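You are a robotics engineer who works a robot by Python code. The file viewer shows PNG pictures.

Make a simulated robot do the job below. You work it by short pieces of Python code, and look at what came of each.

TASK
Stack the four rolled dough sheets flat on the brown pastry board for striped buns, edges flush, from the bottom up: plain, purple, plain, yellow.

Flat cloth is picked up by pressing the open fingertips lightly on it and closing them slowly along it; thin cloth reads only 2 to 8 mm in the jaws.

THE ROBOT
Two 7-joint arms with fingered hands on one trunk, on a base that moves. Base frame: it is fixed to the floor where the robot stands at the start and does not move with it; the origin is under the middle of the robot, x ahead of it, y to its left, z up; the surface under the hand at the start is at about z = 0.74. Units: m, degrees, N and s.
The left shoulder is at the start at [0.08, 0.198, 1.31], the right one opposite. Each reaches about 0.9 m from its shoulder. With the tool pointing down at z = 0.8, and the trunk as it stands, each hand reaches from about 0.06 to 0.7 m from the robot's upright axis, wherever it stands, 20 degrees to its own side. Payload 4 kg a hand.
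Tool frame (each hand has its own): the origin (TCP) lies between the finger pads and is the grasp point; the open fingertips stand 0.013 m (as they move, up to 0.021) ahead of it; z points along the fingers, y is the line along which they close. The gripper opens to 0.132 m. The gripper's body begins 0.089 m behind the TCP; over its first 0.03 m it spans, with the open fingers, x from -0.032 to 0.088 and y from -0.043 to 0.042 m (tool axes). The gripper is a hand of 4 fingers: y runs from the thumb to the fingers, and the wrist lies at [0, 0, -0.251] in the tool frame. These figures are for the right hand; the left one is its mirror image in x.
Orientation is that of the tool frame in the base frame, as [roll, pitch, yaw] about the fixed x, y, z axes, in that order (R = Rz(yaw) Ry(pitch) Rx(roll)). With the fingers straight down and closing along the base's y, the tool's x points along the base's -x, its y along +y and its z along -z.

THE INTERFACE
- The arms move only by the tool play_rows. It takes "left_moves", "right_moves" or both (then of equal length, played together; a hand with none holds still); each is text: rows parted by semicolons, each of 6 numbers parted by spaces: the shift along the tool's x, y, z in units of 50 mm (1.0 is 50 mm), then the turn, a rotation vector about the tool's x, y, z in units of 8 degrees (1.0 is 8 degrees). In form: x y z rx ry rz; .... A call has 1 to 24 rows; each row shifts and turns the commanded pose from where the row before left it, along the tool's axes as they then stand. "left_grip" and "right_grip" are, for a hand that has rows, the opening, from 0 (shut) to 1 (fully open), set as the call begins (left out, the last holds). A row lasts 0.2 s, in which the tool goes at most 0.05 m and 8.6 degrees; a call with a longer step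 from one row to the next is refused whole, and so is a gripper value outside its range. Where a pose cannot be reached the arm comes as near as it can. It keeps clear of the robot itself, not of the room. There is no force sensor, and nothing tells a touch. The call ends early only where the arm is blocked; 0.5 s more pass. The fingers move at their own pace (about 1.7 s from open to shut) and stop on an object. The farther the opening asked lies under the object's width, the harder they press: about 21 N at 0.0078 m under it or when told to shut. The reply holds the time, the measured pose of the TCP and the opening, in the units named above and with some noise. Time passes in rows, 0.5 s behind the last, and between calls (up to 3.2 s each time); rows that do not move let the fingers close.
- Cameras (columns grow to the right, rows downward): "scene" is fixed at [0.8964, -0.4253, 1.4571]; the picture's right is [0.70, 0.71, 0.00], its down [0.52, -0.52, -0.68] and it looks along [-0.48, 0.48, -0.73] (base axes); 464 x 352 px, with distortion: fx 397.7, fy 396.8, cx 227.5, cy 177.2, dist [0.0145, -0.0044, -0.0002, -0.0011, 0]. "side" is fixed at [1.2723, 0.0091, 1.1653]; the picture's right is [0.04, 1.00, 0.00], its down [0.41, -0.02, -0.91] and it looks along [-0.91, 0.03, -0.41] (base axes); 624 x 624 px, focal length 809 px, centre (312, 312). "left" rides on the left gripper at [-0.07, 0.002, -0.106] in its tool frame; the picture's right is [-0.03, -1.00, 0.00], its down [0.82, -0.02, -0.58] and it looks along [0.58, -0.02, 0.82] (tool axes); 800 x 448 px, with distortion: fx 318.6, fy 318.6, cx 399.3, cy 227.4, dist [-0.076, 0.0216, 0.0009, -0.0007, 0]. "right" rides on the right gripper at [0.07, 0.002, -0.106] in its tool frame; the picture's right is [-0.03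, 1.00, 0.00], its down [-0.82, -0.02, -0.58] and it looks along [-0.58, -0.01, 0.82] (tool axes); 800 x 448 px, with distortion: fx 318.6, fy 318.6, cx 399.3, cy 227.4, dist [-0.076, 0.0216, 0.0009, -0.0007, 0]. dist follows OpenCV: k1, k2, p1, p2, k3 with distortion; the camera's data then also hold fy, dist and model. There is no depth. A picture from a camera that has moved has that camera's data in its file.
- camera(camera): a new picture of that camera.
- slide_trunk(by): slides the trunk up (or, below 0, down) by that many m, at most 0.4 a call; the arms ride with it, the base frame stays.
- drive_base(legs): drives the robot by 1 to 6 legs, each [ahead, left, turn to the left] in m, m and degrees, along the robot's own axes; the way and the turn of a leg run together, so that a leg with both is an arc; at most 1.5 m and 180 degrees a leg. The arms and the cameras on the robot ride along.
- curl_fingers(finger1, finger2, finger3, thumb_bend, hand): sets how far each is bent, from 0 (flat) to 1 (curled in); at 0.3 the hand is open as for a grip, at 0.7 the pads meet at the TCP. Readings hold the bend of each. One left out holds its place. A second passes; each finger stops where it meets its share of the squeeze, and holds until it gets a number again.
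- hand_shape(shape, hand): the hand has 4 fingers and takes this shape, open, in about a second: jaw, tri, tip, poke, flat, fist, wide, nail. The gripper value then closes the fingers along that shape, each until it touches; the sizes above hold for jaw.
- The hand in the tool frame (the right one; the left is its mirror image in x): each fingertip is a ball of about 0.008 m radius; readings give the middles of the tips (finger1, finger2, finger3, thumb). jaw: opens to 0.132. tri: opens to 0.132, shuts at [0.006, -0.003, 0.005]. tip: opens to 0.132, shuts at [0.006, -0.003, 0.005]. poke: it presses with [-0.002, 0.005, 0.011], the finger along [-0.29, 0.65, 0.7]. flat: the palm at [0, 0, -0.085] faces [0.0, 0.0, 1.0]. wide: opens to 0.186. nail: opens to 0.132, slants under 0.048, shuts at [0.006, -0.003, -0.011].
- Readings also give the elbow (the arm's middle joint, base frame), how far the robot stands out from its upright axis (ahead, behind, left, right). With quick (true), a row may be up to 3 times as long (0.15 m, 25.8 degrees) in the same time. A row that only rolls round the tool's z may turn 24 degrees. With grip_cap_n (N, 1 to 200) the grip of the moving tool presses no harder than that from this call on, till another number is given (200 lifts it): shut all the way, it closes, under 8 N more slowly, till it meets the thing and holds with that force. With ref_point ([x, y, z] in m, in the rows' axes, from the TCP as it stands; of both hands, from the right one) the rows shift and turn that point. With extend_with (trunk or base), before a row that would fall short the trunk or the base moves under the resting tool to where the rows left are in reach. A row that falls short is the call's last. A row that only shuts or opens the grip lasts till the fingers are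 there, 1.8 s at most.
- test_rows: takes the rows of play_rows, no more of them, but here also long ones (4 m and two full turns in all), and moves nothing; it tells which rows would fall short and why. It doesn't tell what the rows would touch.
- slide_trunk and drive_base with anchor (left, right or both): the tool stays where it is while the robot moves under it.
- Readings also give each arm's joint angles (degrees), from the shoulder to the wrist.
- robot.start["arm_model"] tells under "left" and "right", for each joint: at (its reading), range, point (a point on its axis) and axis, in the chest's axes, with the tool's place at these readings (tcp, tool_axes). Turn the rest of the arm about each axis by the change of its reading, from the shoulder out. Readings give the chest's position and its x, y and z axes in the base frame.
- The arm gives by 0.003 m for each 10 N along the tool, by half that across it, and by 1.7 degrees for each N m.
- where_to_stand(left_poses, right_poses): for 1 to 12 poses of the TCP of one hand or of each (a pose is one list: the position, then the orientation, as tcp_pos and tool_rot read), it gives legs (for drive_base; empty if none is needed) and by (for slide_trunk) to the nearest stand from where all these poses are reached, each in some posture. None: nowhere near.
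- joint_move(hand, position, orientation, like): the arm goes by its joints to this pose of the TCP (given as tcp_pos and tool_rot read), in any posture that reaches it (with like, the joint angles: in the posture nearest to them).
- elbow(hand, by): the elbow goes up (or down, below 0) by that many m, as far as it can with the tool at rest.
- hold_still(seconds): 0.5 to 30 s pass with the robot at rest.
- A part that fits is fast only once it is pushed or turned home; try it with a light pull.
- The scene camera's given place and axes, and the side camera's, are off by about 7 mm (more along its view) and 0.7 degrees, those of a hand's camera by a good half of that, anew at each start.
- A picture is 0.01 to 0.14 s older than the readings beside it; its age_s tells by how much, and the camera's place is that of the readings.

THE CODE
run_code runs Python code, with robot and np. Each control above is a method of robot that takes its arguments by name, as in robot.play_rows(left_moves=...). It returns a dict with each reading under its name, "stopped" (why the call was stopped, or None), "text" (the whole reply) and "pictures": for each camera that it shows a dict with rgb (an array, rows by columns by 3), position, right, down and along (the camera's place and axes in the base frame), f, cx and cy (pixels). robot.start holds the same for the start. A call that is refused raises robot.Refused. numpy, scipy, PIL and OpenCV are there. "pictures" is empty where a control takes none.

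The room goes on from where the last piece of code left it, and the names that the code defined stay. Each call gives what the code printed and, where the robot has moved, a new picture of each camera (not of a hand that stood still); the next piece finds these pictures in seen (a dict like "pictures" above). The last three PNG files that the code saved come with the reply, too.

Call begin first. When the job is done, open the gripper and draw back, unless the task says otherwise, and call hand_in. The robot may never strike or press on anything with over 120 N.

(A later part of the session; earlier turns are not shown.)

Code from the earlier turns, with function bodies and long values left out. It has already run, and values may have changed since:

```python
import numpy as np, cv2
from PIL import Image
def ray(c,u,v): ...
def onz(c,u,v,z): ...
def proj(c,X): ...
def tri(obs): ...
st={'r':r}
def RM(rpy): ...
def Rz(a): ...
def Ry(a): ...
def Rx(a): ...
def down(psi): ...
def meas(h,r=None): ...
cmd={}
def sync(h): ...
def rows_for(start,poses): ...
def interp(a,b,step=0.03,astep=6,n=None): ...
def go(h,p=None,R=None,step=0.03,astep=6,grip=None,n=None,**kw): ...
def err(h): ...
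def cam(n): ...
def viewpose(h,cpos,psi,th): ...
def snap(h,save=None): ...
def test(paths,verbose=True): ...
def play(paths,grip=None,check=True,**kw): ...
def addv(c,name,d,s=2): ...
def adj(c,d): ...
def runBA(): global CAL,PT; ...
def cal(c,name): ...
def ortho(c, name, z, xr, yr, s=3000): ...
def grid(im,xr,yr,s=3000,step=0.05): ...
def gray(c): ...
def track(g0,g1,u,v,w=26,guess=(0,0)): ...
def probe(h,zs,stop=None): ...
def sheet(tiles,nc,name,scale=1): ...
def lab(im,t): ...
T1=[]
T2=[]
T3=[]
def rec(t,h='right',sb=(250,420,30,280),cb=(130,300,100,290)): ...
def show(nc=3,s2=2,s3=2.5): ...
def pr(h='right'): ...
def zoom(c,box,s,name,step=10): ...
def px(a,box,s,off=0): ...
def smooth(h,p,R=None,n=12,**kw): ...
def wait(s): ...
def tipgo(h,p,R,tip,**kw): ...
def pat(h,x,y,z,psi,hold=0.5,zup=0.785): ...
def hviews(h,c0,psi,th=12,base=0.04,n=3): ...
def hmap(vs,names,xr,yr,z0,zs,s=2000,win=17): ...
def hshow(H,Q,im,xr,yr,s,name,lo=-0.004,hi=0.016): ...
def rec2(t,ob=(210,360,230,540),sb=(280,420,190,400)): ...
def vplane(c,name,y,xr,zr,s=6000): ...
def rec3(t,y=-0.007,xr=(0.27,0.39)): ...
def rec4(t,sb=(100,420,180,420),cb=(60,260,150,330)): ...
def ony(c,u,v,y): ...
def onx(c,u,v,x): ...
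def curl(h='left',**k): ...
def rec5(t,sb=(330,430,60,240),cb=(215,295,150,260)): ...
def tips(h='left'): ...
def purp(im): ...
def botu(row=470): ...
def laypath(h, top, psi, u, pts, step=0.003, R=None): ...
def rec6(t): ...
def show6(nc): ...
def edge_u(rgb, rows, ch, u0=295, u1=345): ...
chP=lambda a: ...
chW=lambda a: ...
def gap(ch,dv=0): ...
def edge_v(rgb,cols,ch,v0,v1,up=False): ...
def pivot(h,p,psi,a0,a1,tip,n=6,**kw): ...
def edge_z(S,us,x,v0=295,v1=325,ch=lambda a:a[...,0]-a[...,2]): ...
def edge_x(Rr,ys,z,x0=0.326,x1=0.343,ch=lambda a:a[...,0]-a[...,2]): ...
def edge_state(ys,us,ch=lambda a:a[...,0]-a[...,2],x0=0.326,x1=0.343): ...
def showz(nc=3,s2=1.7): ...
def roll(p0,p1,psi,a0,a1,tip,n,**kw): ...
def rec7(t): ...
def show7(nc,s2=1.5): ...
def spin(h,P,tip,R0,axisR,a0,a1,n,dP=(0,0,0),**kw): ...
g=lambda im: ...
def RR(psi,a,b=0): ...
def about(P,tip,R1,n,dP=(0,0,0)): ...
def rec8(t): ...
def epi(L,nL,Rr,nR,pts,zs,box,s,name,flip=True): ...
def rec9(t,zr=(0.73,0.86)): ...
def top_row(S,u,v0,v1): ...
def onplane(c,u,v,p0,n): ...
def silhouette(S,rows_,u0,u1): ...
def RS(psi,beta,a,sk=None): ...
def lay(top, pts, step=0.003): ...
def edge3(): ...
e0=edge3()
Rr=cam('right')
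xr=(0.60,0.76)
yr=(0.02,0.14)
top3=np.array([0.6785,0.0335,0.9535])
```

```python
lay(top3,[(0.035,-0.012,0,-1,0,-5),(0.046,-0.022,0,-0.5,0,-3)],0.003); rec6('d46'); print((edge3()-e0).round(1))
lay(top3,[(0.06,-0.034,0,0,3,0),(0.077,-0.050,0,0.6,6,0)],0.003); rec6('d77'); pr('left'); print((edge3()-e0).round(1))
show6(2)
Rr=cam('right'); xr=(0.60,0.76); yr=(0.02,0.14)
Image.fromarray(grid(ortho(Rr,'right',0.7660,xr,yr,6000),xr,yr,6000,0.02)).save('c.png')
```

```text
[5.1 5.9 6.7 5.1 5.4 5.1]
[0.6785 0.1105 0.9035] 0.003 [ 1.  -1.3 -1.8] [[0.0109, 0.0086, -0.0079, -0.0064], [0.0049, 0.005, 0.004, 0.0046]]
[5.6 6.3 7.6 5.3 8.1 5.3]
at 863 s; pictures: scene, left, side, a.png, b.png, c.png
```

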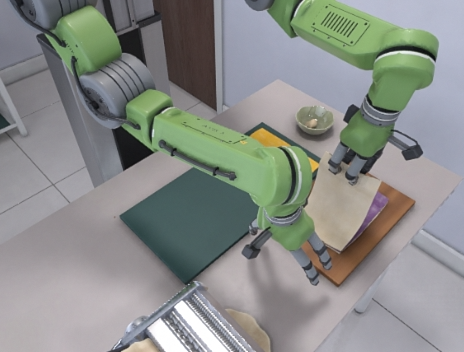

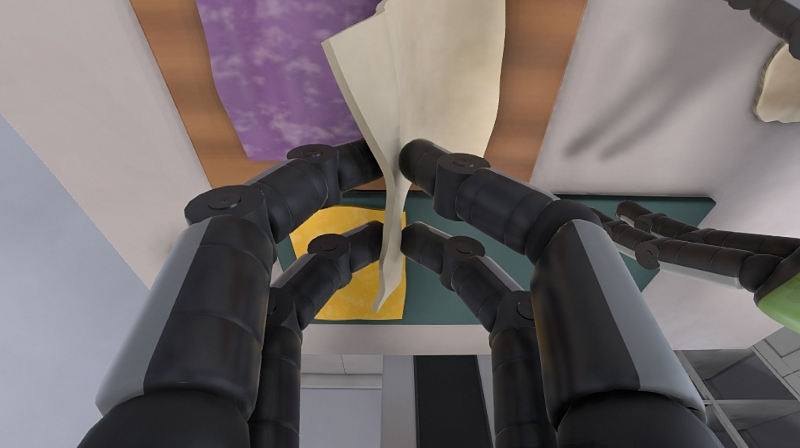

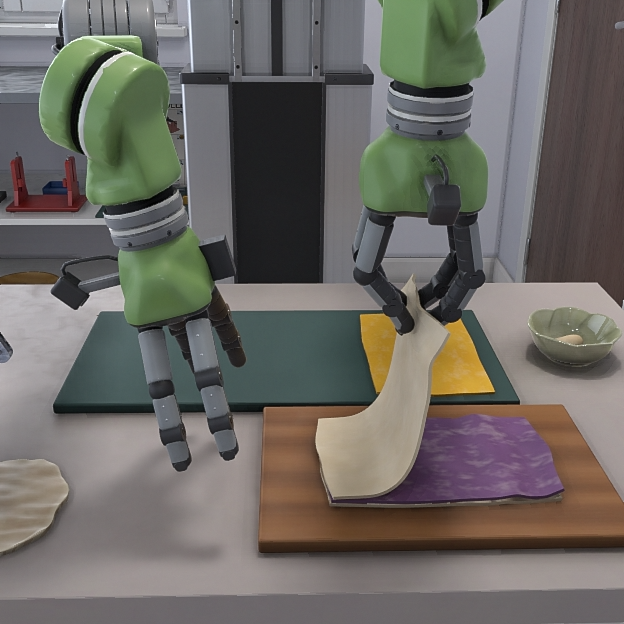

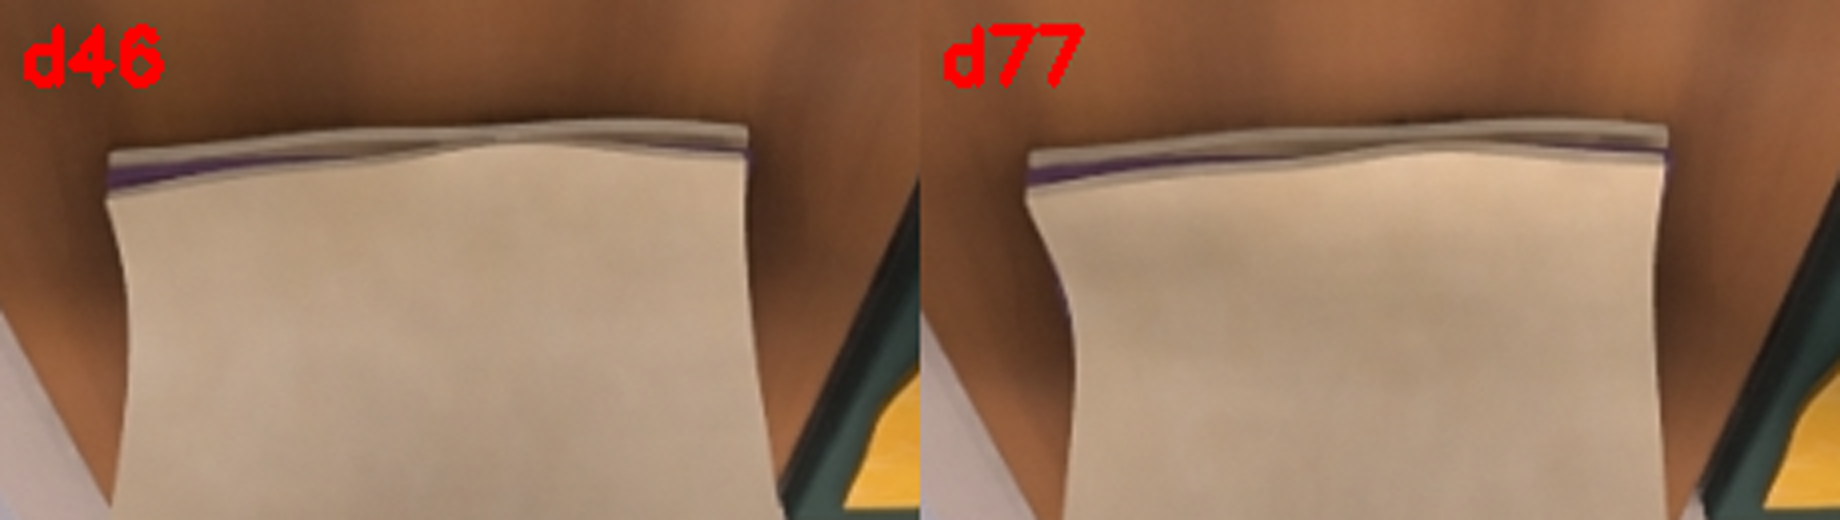

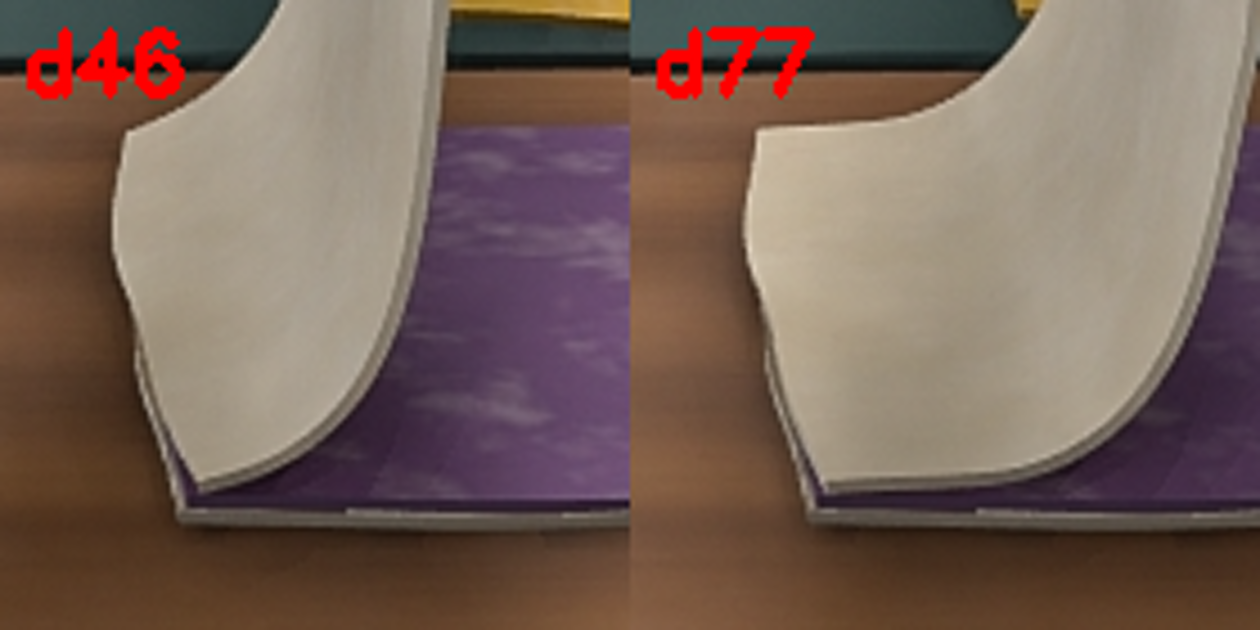

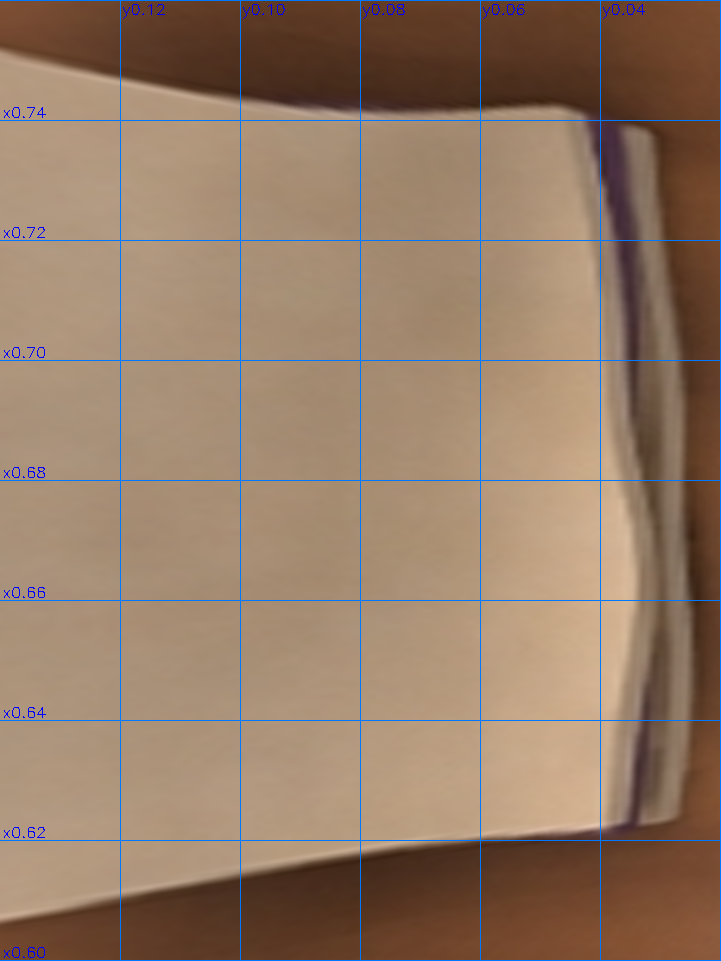

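```python
lay(top3,[(0.105,-0.080,0.0012,0.6,10,2),(0.143,-0.119,0.002,0.6,20,6)],0.004); pr('left')
Rr=cam('right'); S=cam('side'); L=cam('left')
xr=(0.60,0.76); yr=(0.02,0.26)
sheet([grid(ortho(Rr,'right',0.7662,xr,yr,4000),xr,yr,4000,0.02),grid(ortho(S,'side',0.7662,xr,yr,4000),xr,yr,4000,0.02)],1,'a.png')
zoom(S,(300,380,580,520),6,'b.png',20)
```

```text
[0.6805 0.1765 0.8345] 0.003 [-0.4 -2.  -1.2] [[0.0109, 0.0086, -0.008, -0.008], [0.0049, 0.005, 0.0044, 0.0049]]
at 870 s; pictures: scene, left, side, a.png, b.png
```

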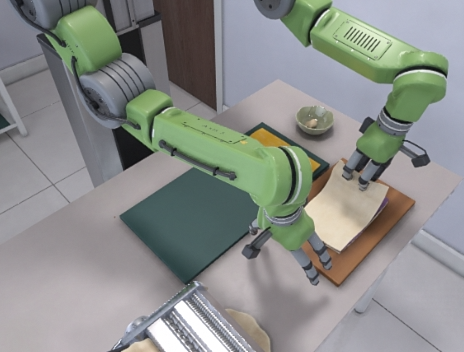

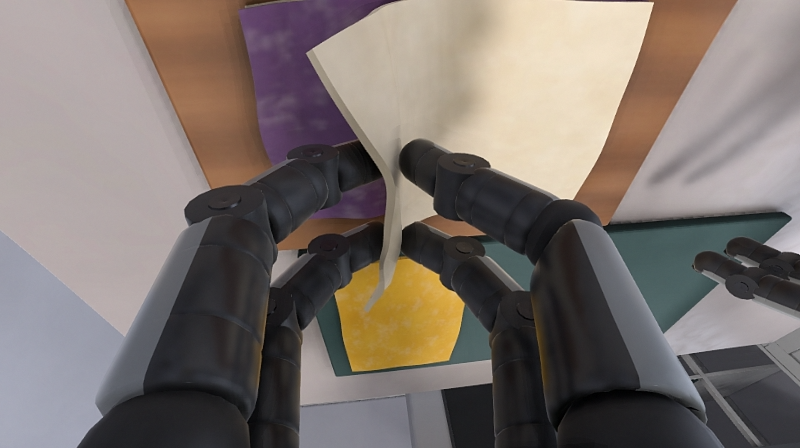

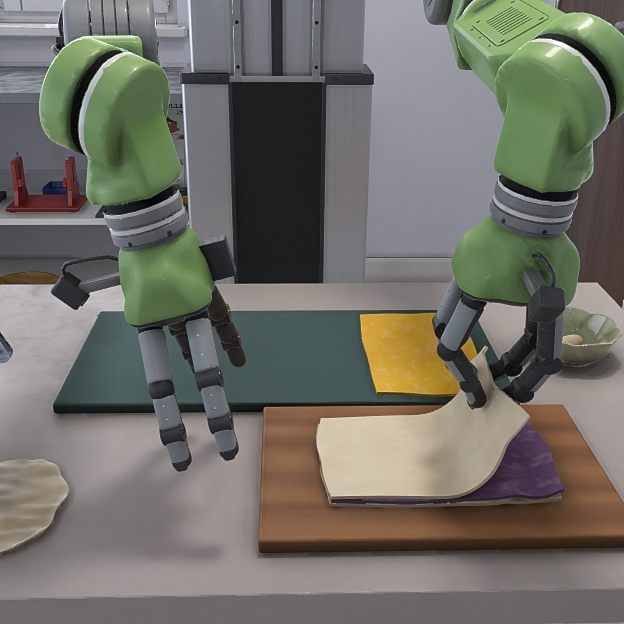

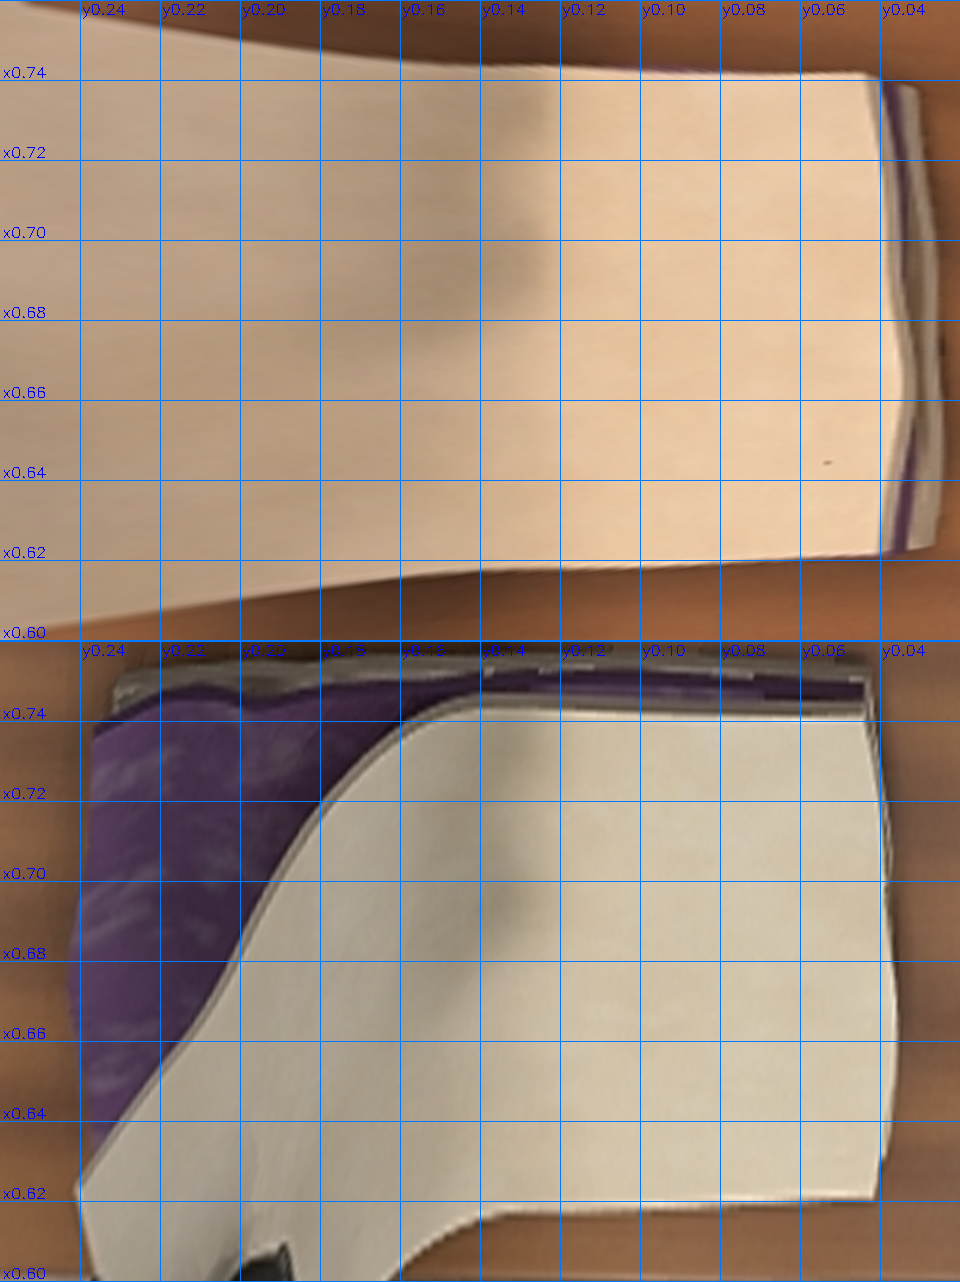

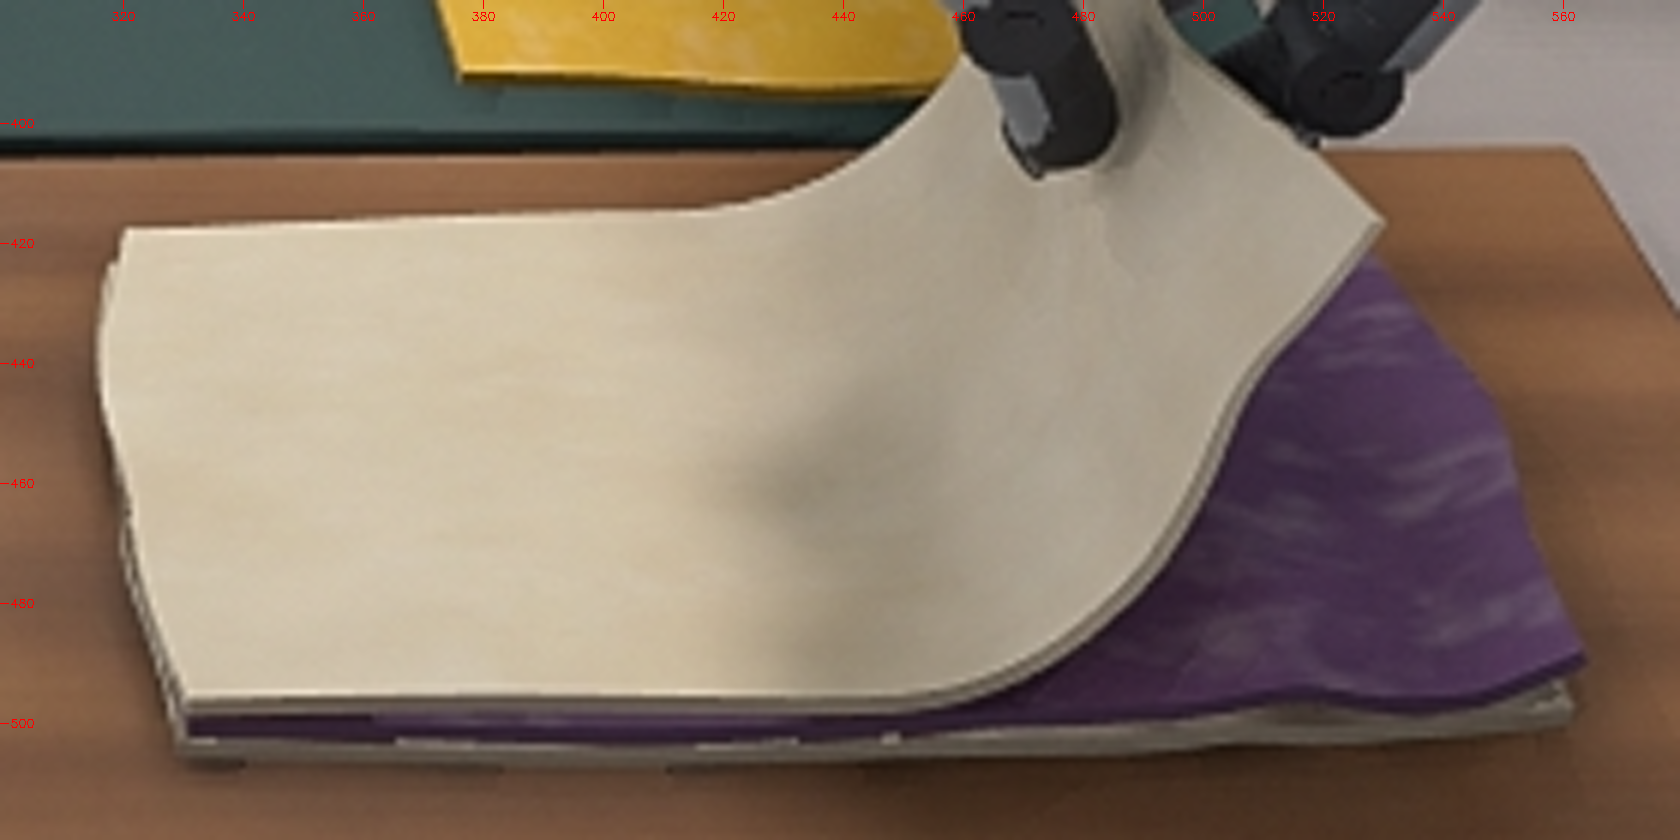

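```python
def rec10(t):
    T1.append(lab(cam('side')['rgb'][380:530,430:624],t)); T2.append(lab(cam('left')['rgb'][0:340,200:650],t))
def show10(nc,s1=4,s2=1.3):
    sheet(T1,nc,'a.png',s1); sheet(T2,nc,'b.png',s2); T1.clear();T2.clear();T3.clear()
lay(top3,[(0.168,-0.146,0.002,0.6,40,12)],0.003); rec10('d168'); pr('left')
lay(top3,[(0.181,-0.164,0.002,0.6,58,15)],0.002); rec10('d181'); pr('left'); print(tips())
show10(2)
```

```text
[0.6805 0.2015 0.8075] 0.003 [ 0.7 -2.7 -1.6] [[0.0109, 0.0086, -0.008, -0.008], [0.0049, 0.005, 0.0044, 0.0049]]
[0.6805 0.2145 0.7895] 0.003 [ 0.5 -1.3 -1.8] [[0.0109, 0.0086, -0.008, -0.008], [0.0049, 0.005, 0.0044, 0.0049]]
[[0.7    0.2205 0.7789]
 [0.6633 0.222  0.7818]
 [0.6622 0.2062 0.7868]
 [0.6976 0.2024 0.784 ]]
at 876 s; pictures: scene, left, side, a.png, b.png
```

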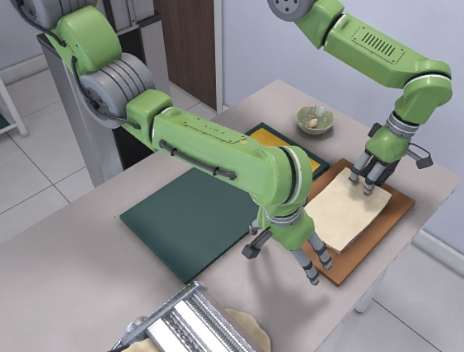

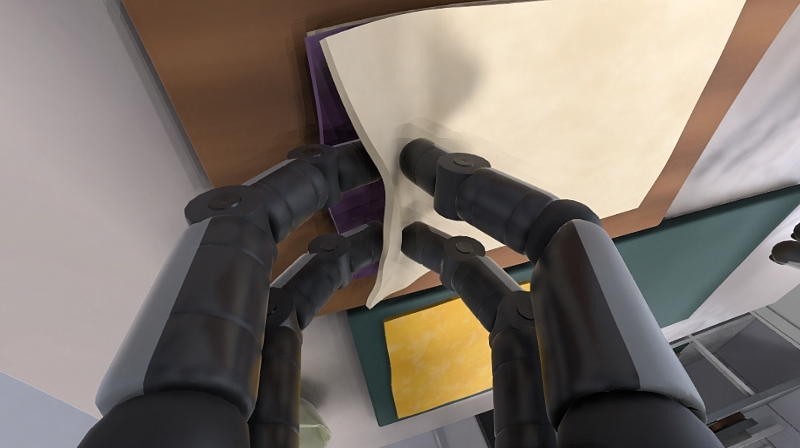

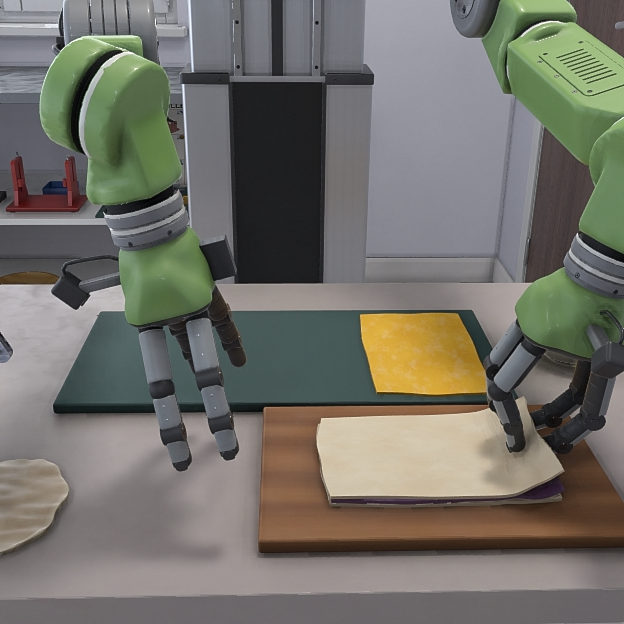

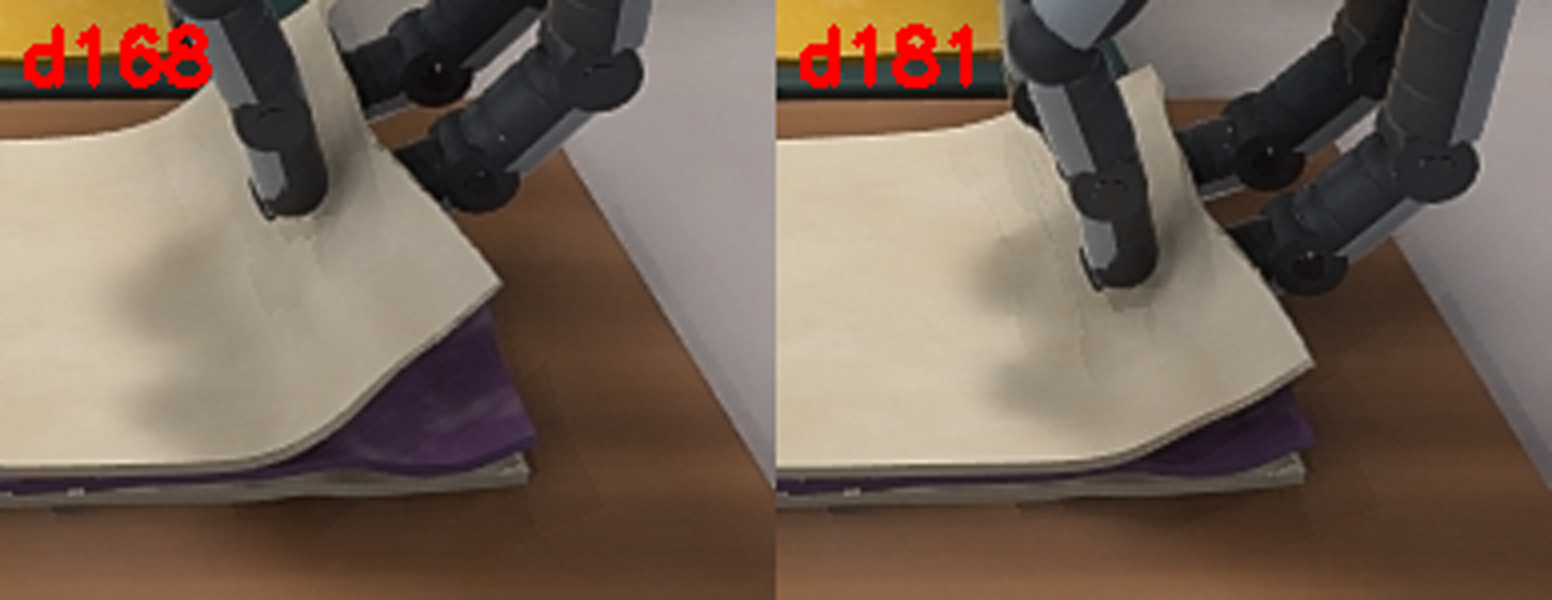

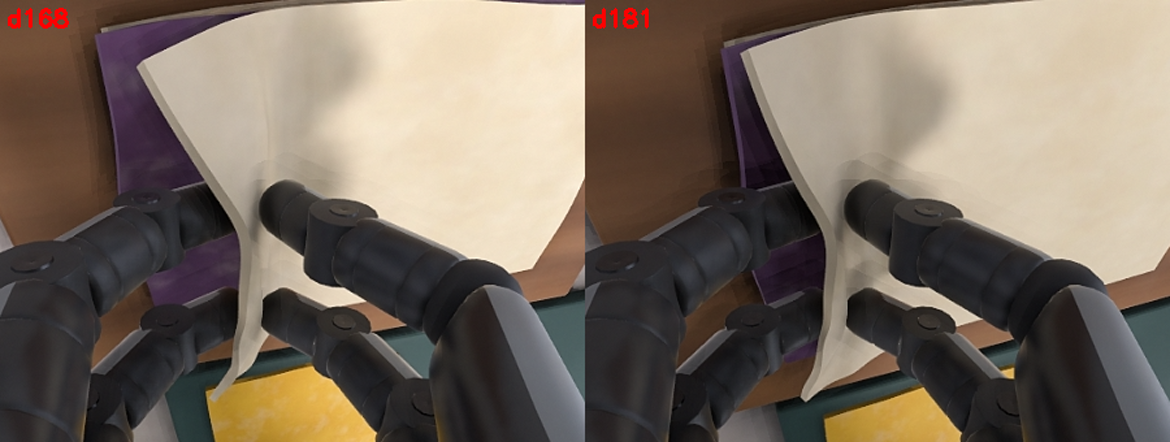

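```python
lay(top3,[(0.1845,-0.168,0.002,0.6,62,15)],0.002); pr('left')
curl(finger3=0.64,thumb_bend=0.64); print(st['r']['left_bend']); rec10('open')
go('left',cmd['left'][0]+[0,0.012,0],step=0.002); rec10('out12')
go('left',cmd['left'][0]+[0,0.016,0.003],step=0.003); rec10('out28')
go('left',cmd['left'][0]+[0,0.0,0.05],step=0.01); wait(1); rec10('up')
show10(2,3.5,1.2)
```

```text
[0.6805 0.218  0.7855] 0.003 [ 1.3 -0.5 -1. ] [[0.0109, 0.0086, -0.008, -0.008], [0.0049, 0.005, 0.0044, 0.0049]]
[0.72, 0.72, 0.65, 0.63]
at 884 s; pictures: scene, left, side, a.png, b.png
```

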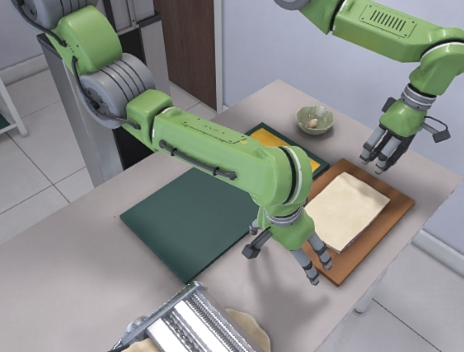

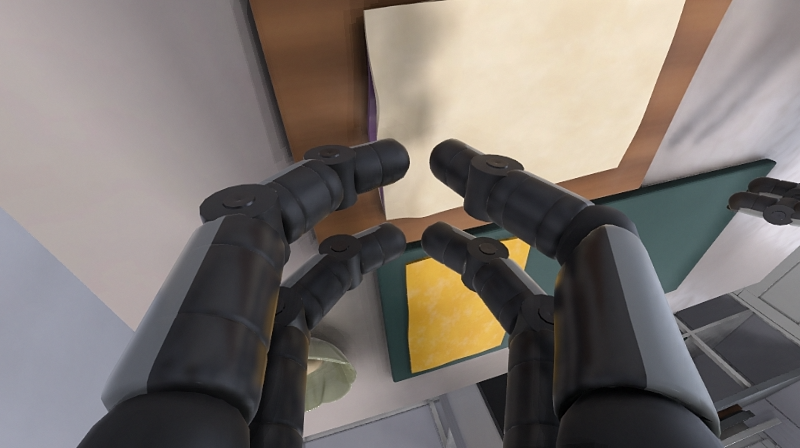

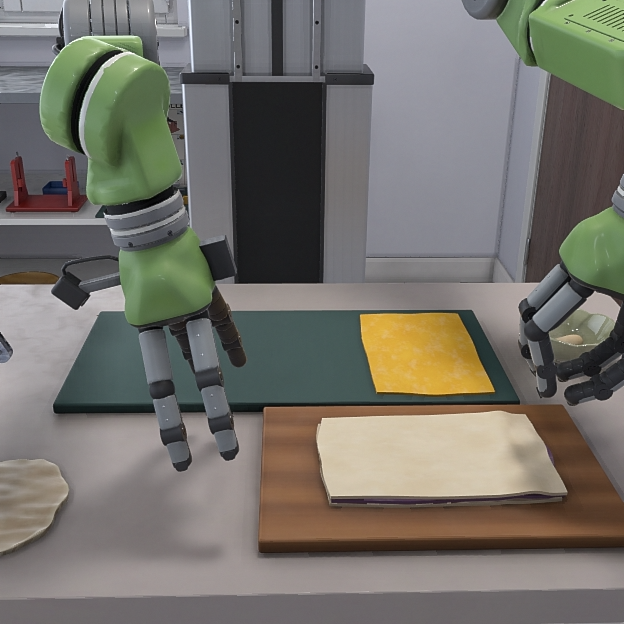

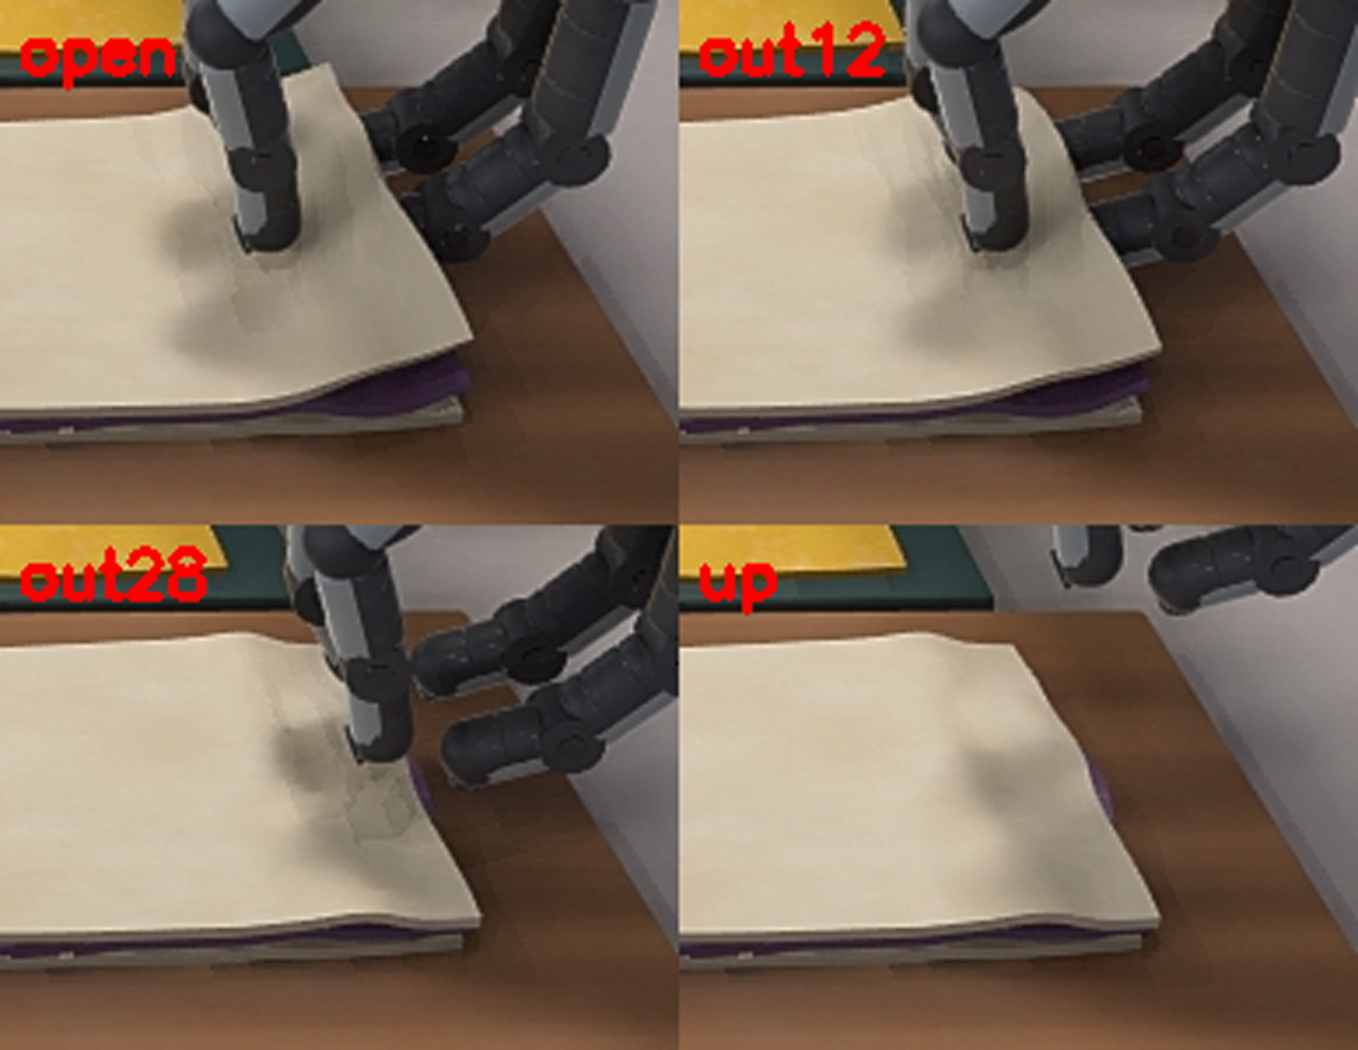

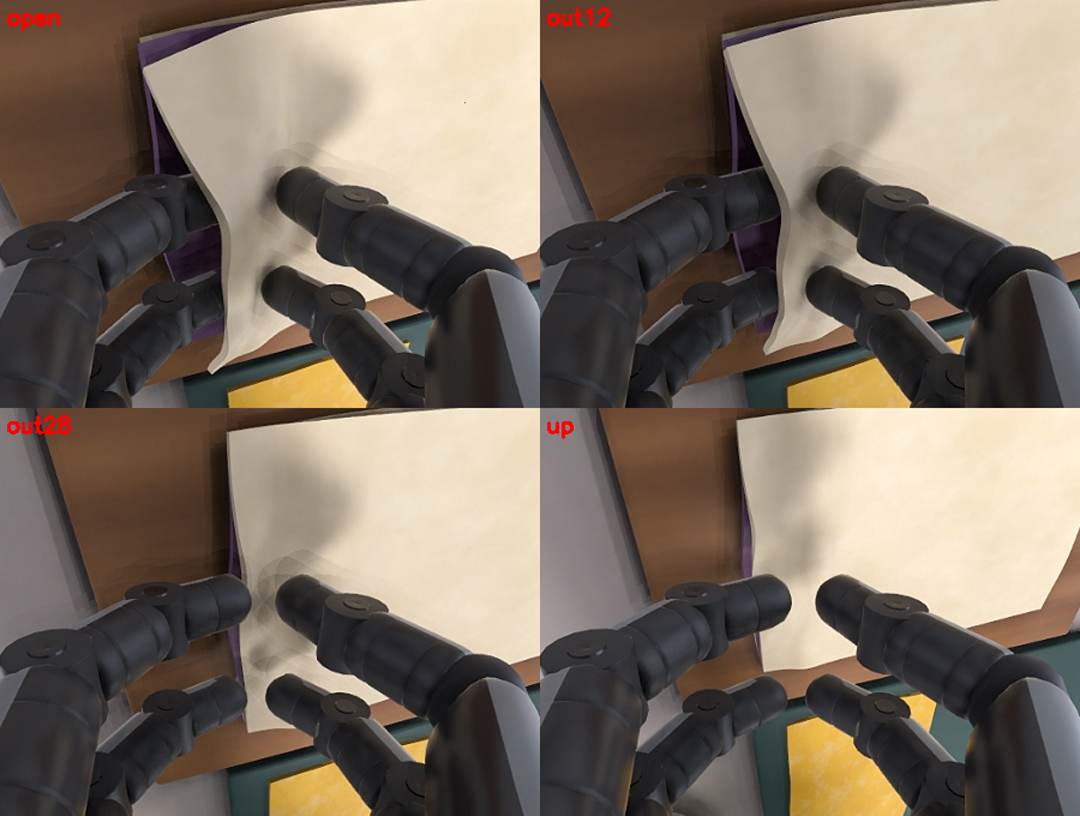

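```python
VA=viewpose('left',[0.70,0.138,0.97],0,20); print(VA[0])
go('left',[0.68,0.20,0.88],down(0),grip=1.0); go('left',*VA); wait(1)
L=cam('left'); S=cam('side'); xr=(0.59,0.78); yr=(0.01,0.27)
Image.fromarray(grid(ortho(L,'left',0.7665,xr,yr,5000),xr,yr,5000,0.02)).save('a.png')
zoom(S,(300,395,580,520),6,'b.png',20)
```

```text
[0.67047565 0.136      0.84645117]
at 888 s; pictures: scene, left, side, a.png, b.png
```

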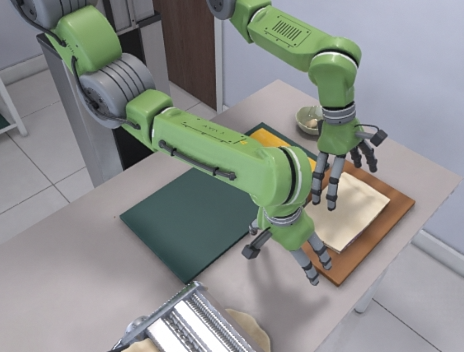

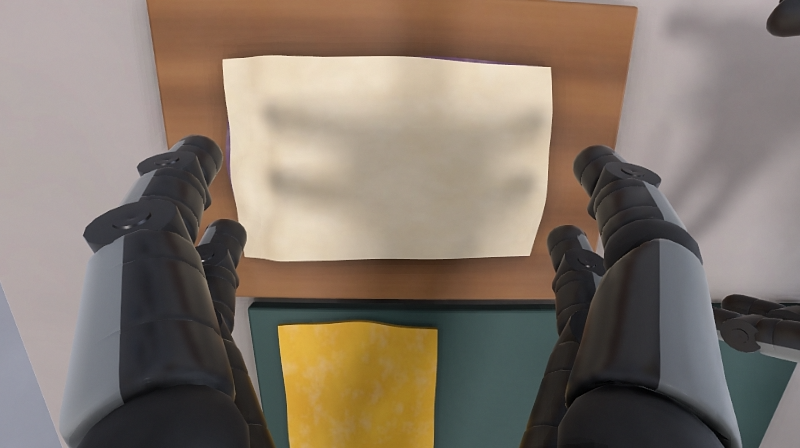

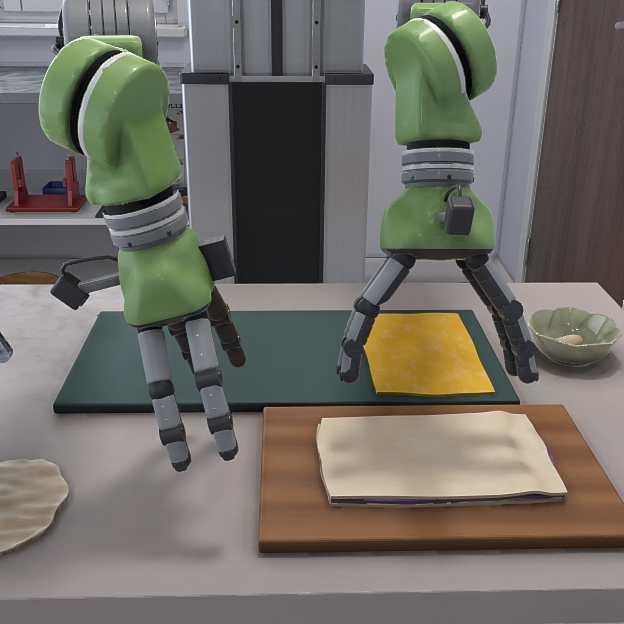

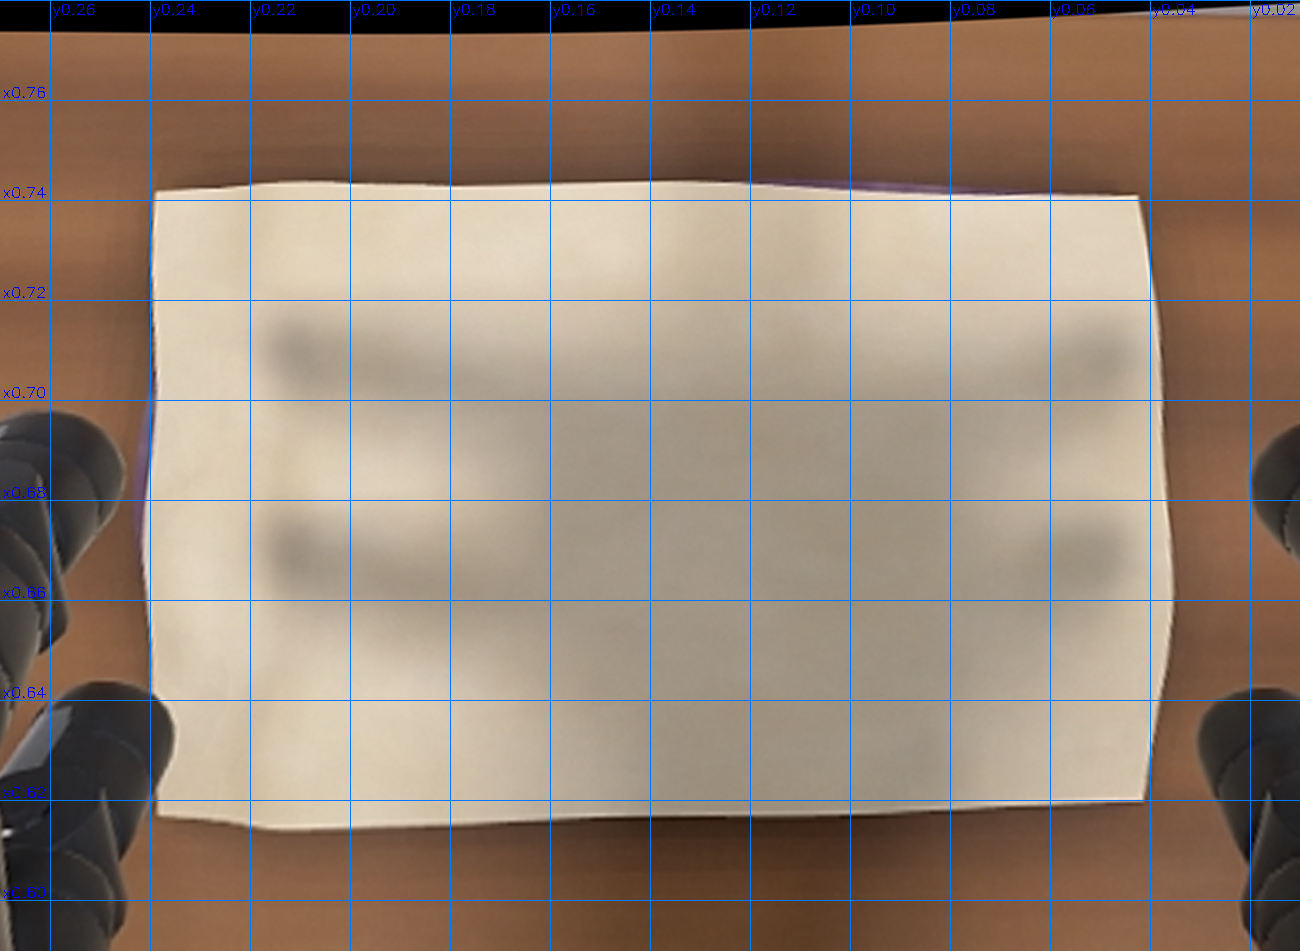

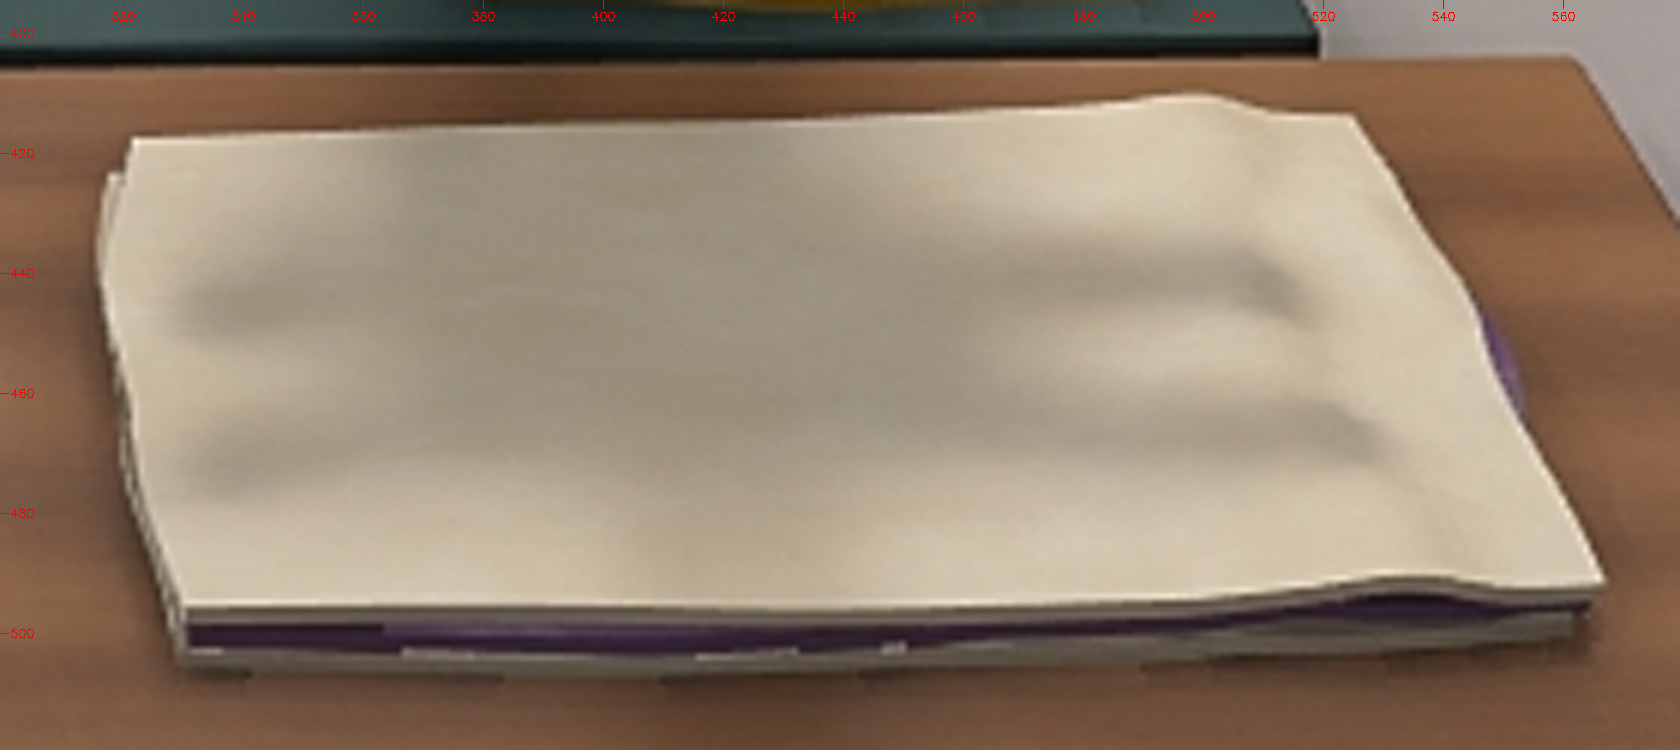

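```python
go('left',[0.55,0.15,0.88],down(45)); go('left',[0.39,0.161,0.85],down(90))
go('right',[0.62,-0.08,0.88],down(90)); go('right',[0.47,-0.10,0.88])
for cp,th in [([0.335,-0.05,0.875],-15),([0.345,-0.05,0.875],-15),([0.335,-0.05,0.875],-10)]:
    P=viewpose('right',cp,90,th); ok,t=test({'right':interp(cmd['right'],P)}); print(cp,th,P[0].round(3),ok)
    if ok: break
if ok:
    OBY=P; go('right',P[0]+[0.01,-0.02,0.03],P[1]); go('right',*P)
curl(finger1=0.5,finger2=0.5,finger3=0.5,thumb_bend=0.5); wait(1)
L=cam('left'); xr=(0.30,0.60); yr=(0.06,0.28)
Image.fromarray(grid(ortho(L,'left',0.757,xr,yr,4000),xr,yr,4000)).save('a.png'); print(st['r']['left_bend'])
```

```text
[0.335, -0.05, 0.875] -15 [0.337 0.045 0.791] True
[0.44, 0.43, 0.44, 0.44]
at 902 s; pictures: scene, right, left, side, a.png
```

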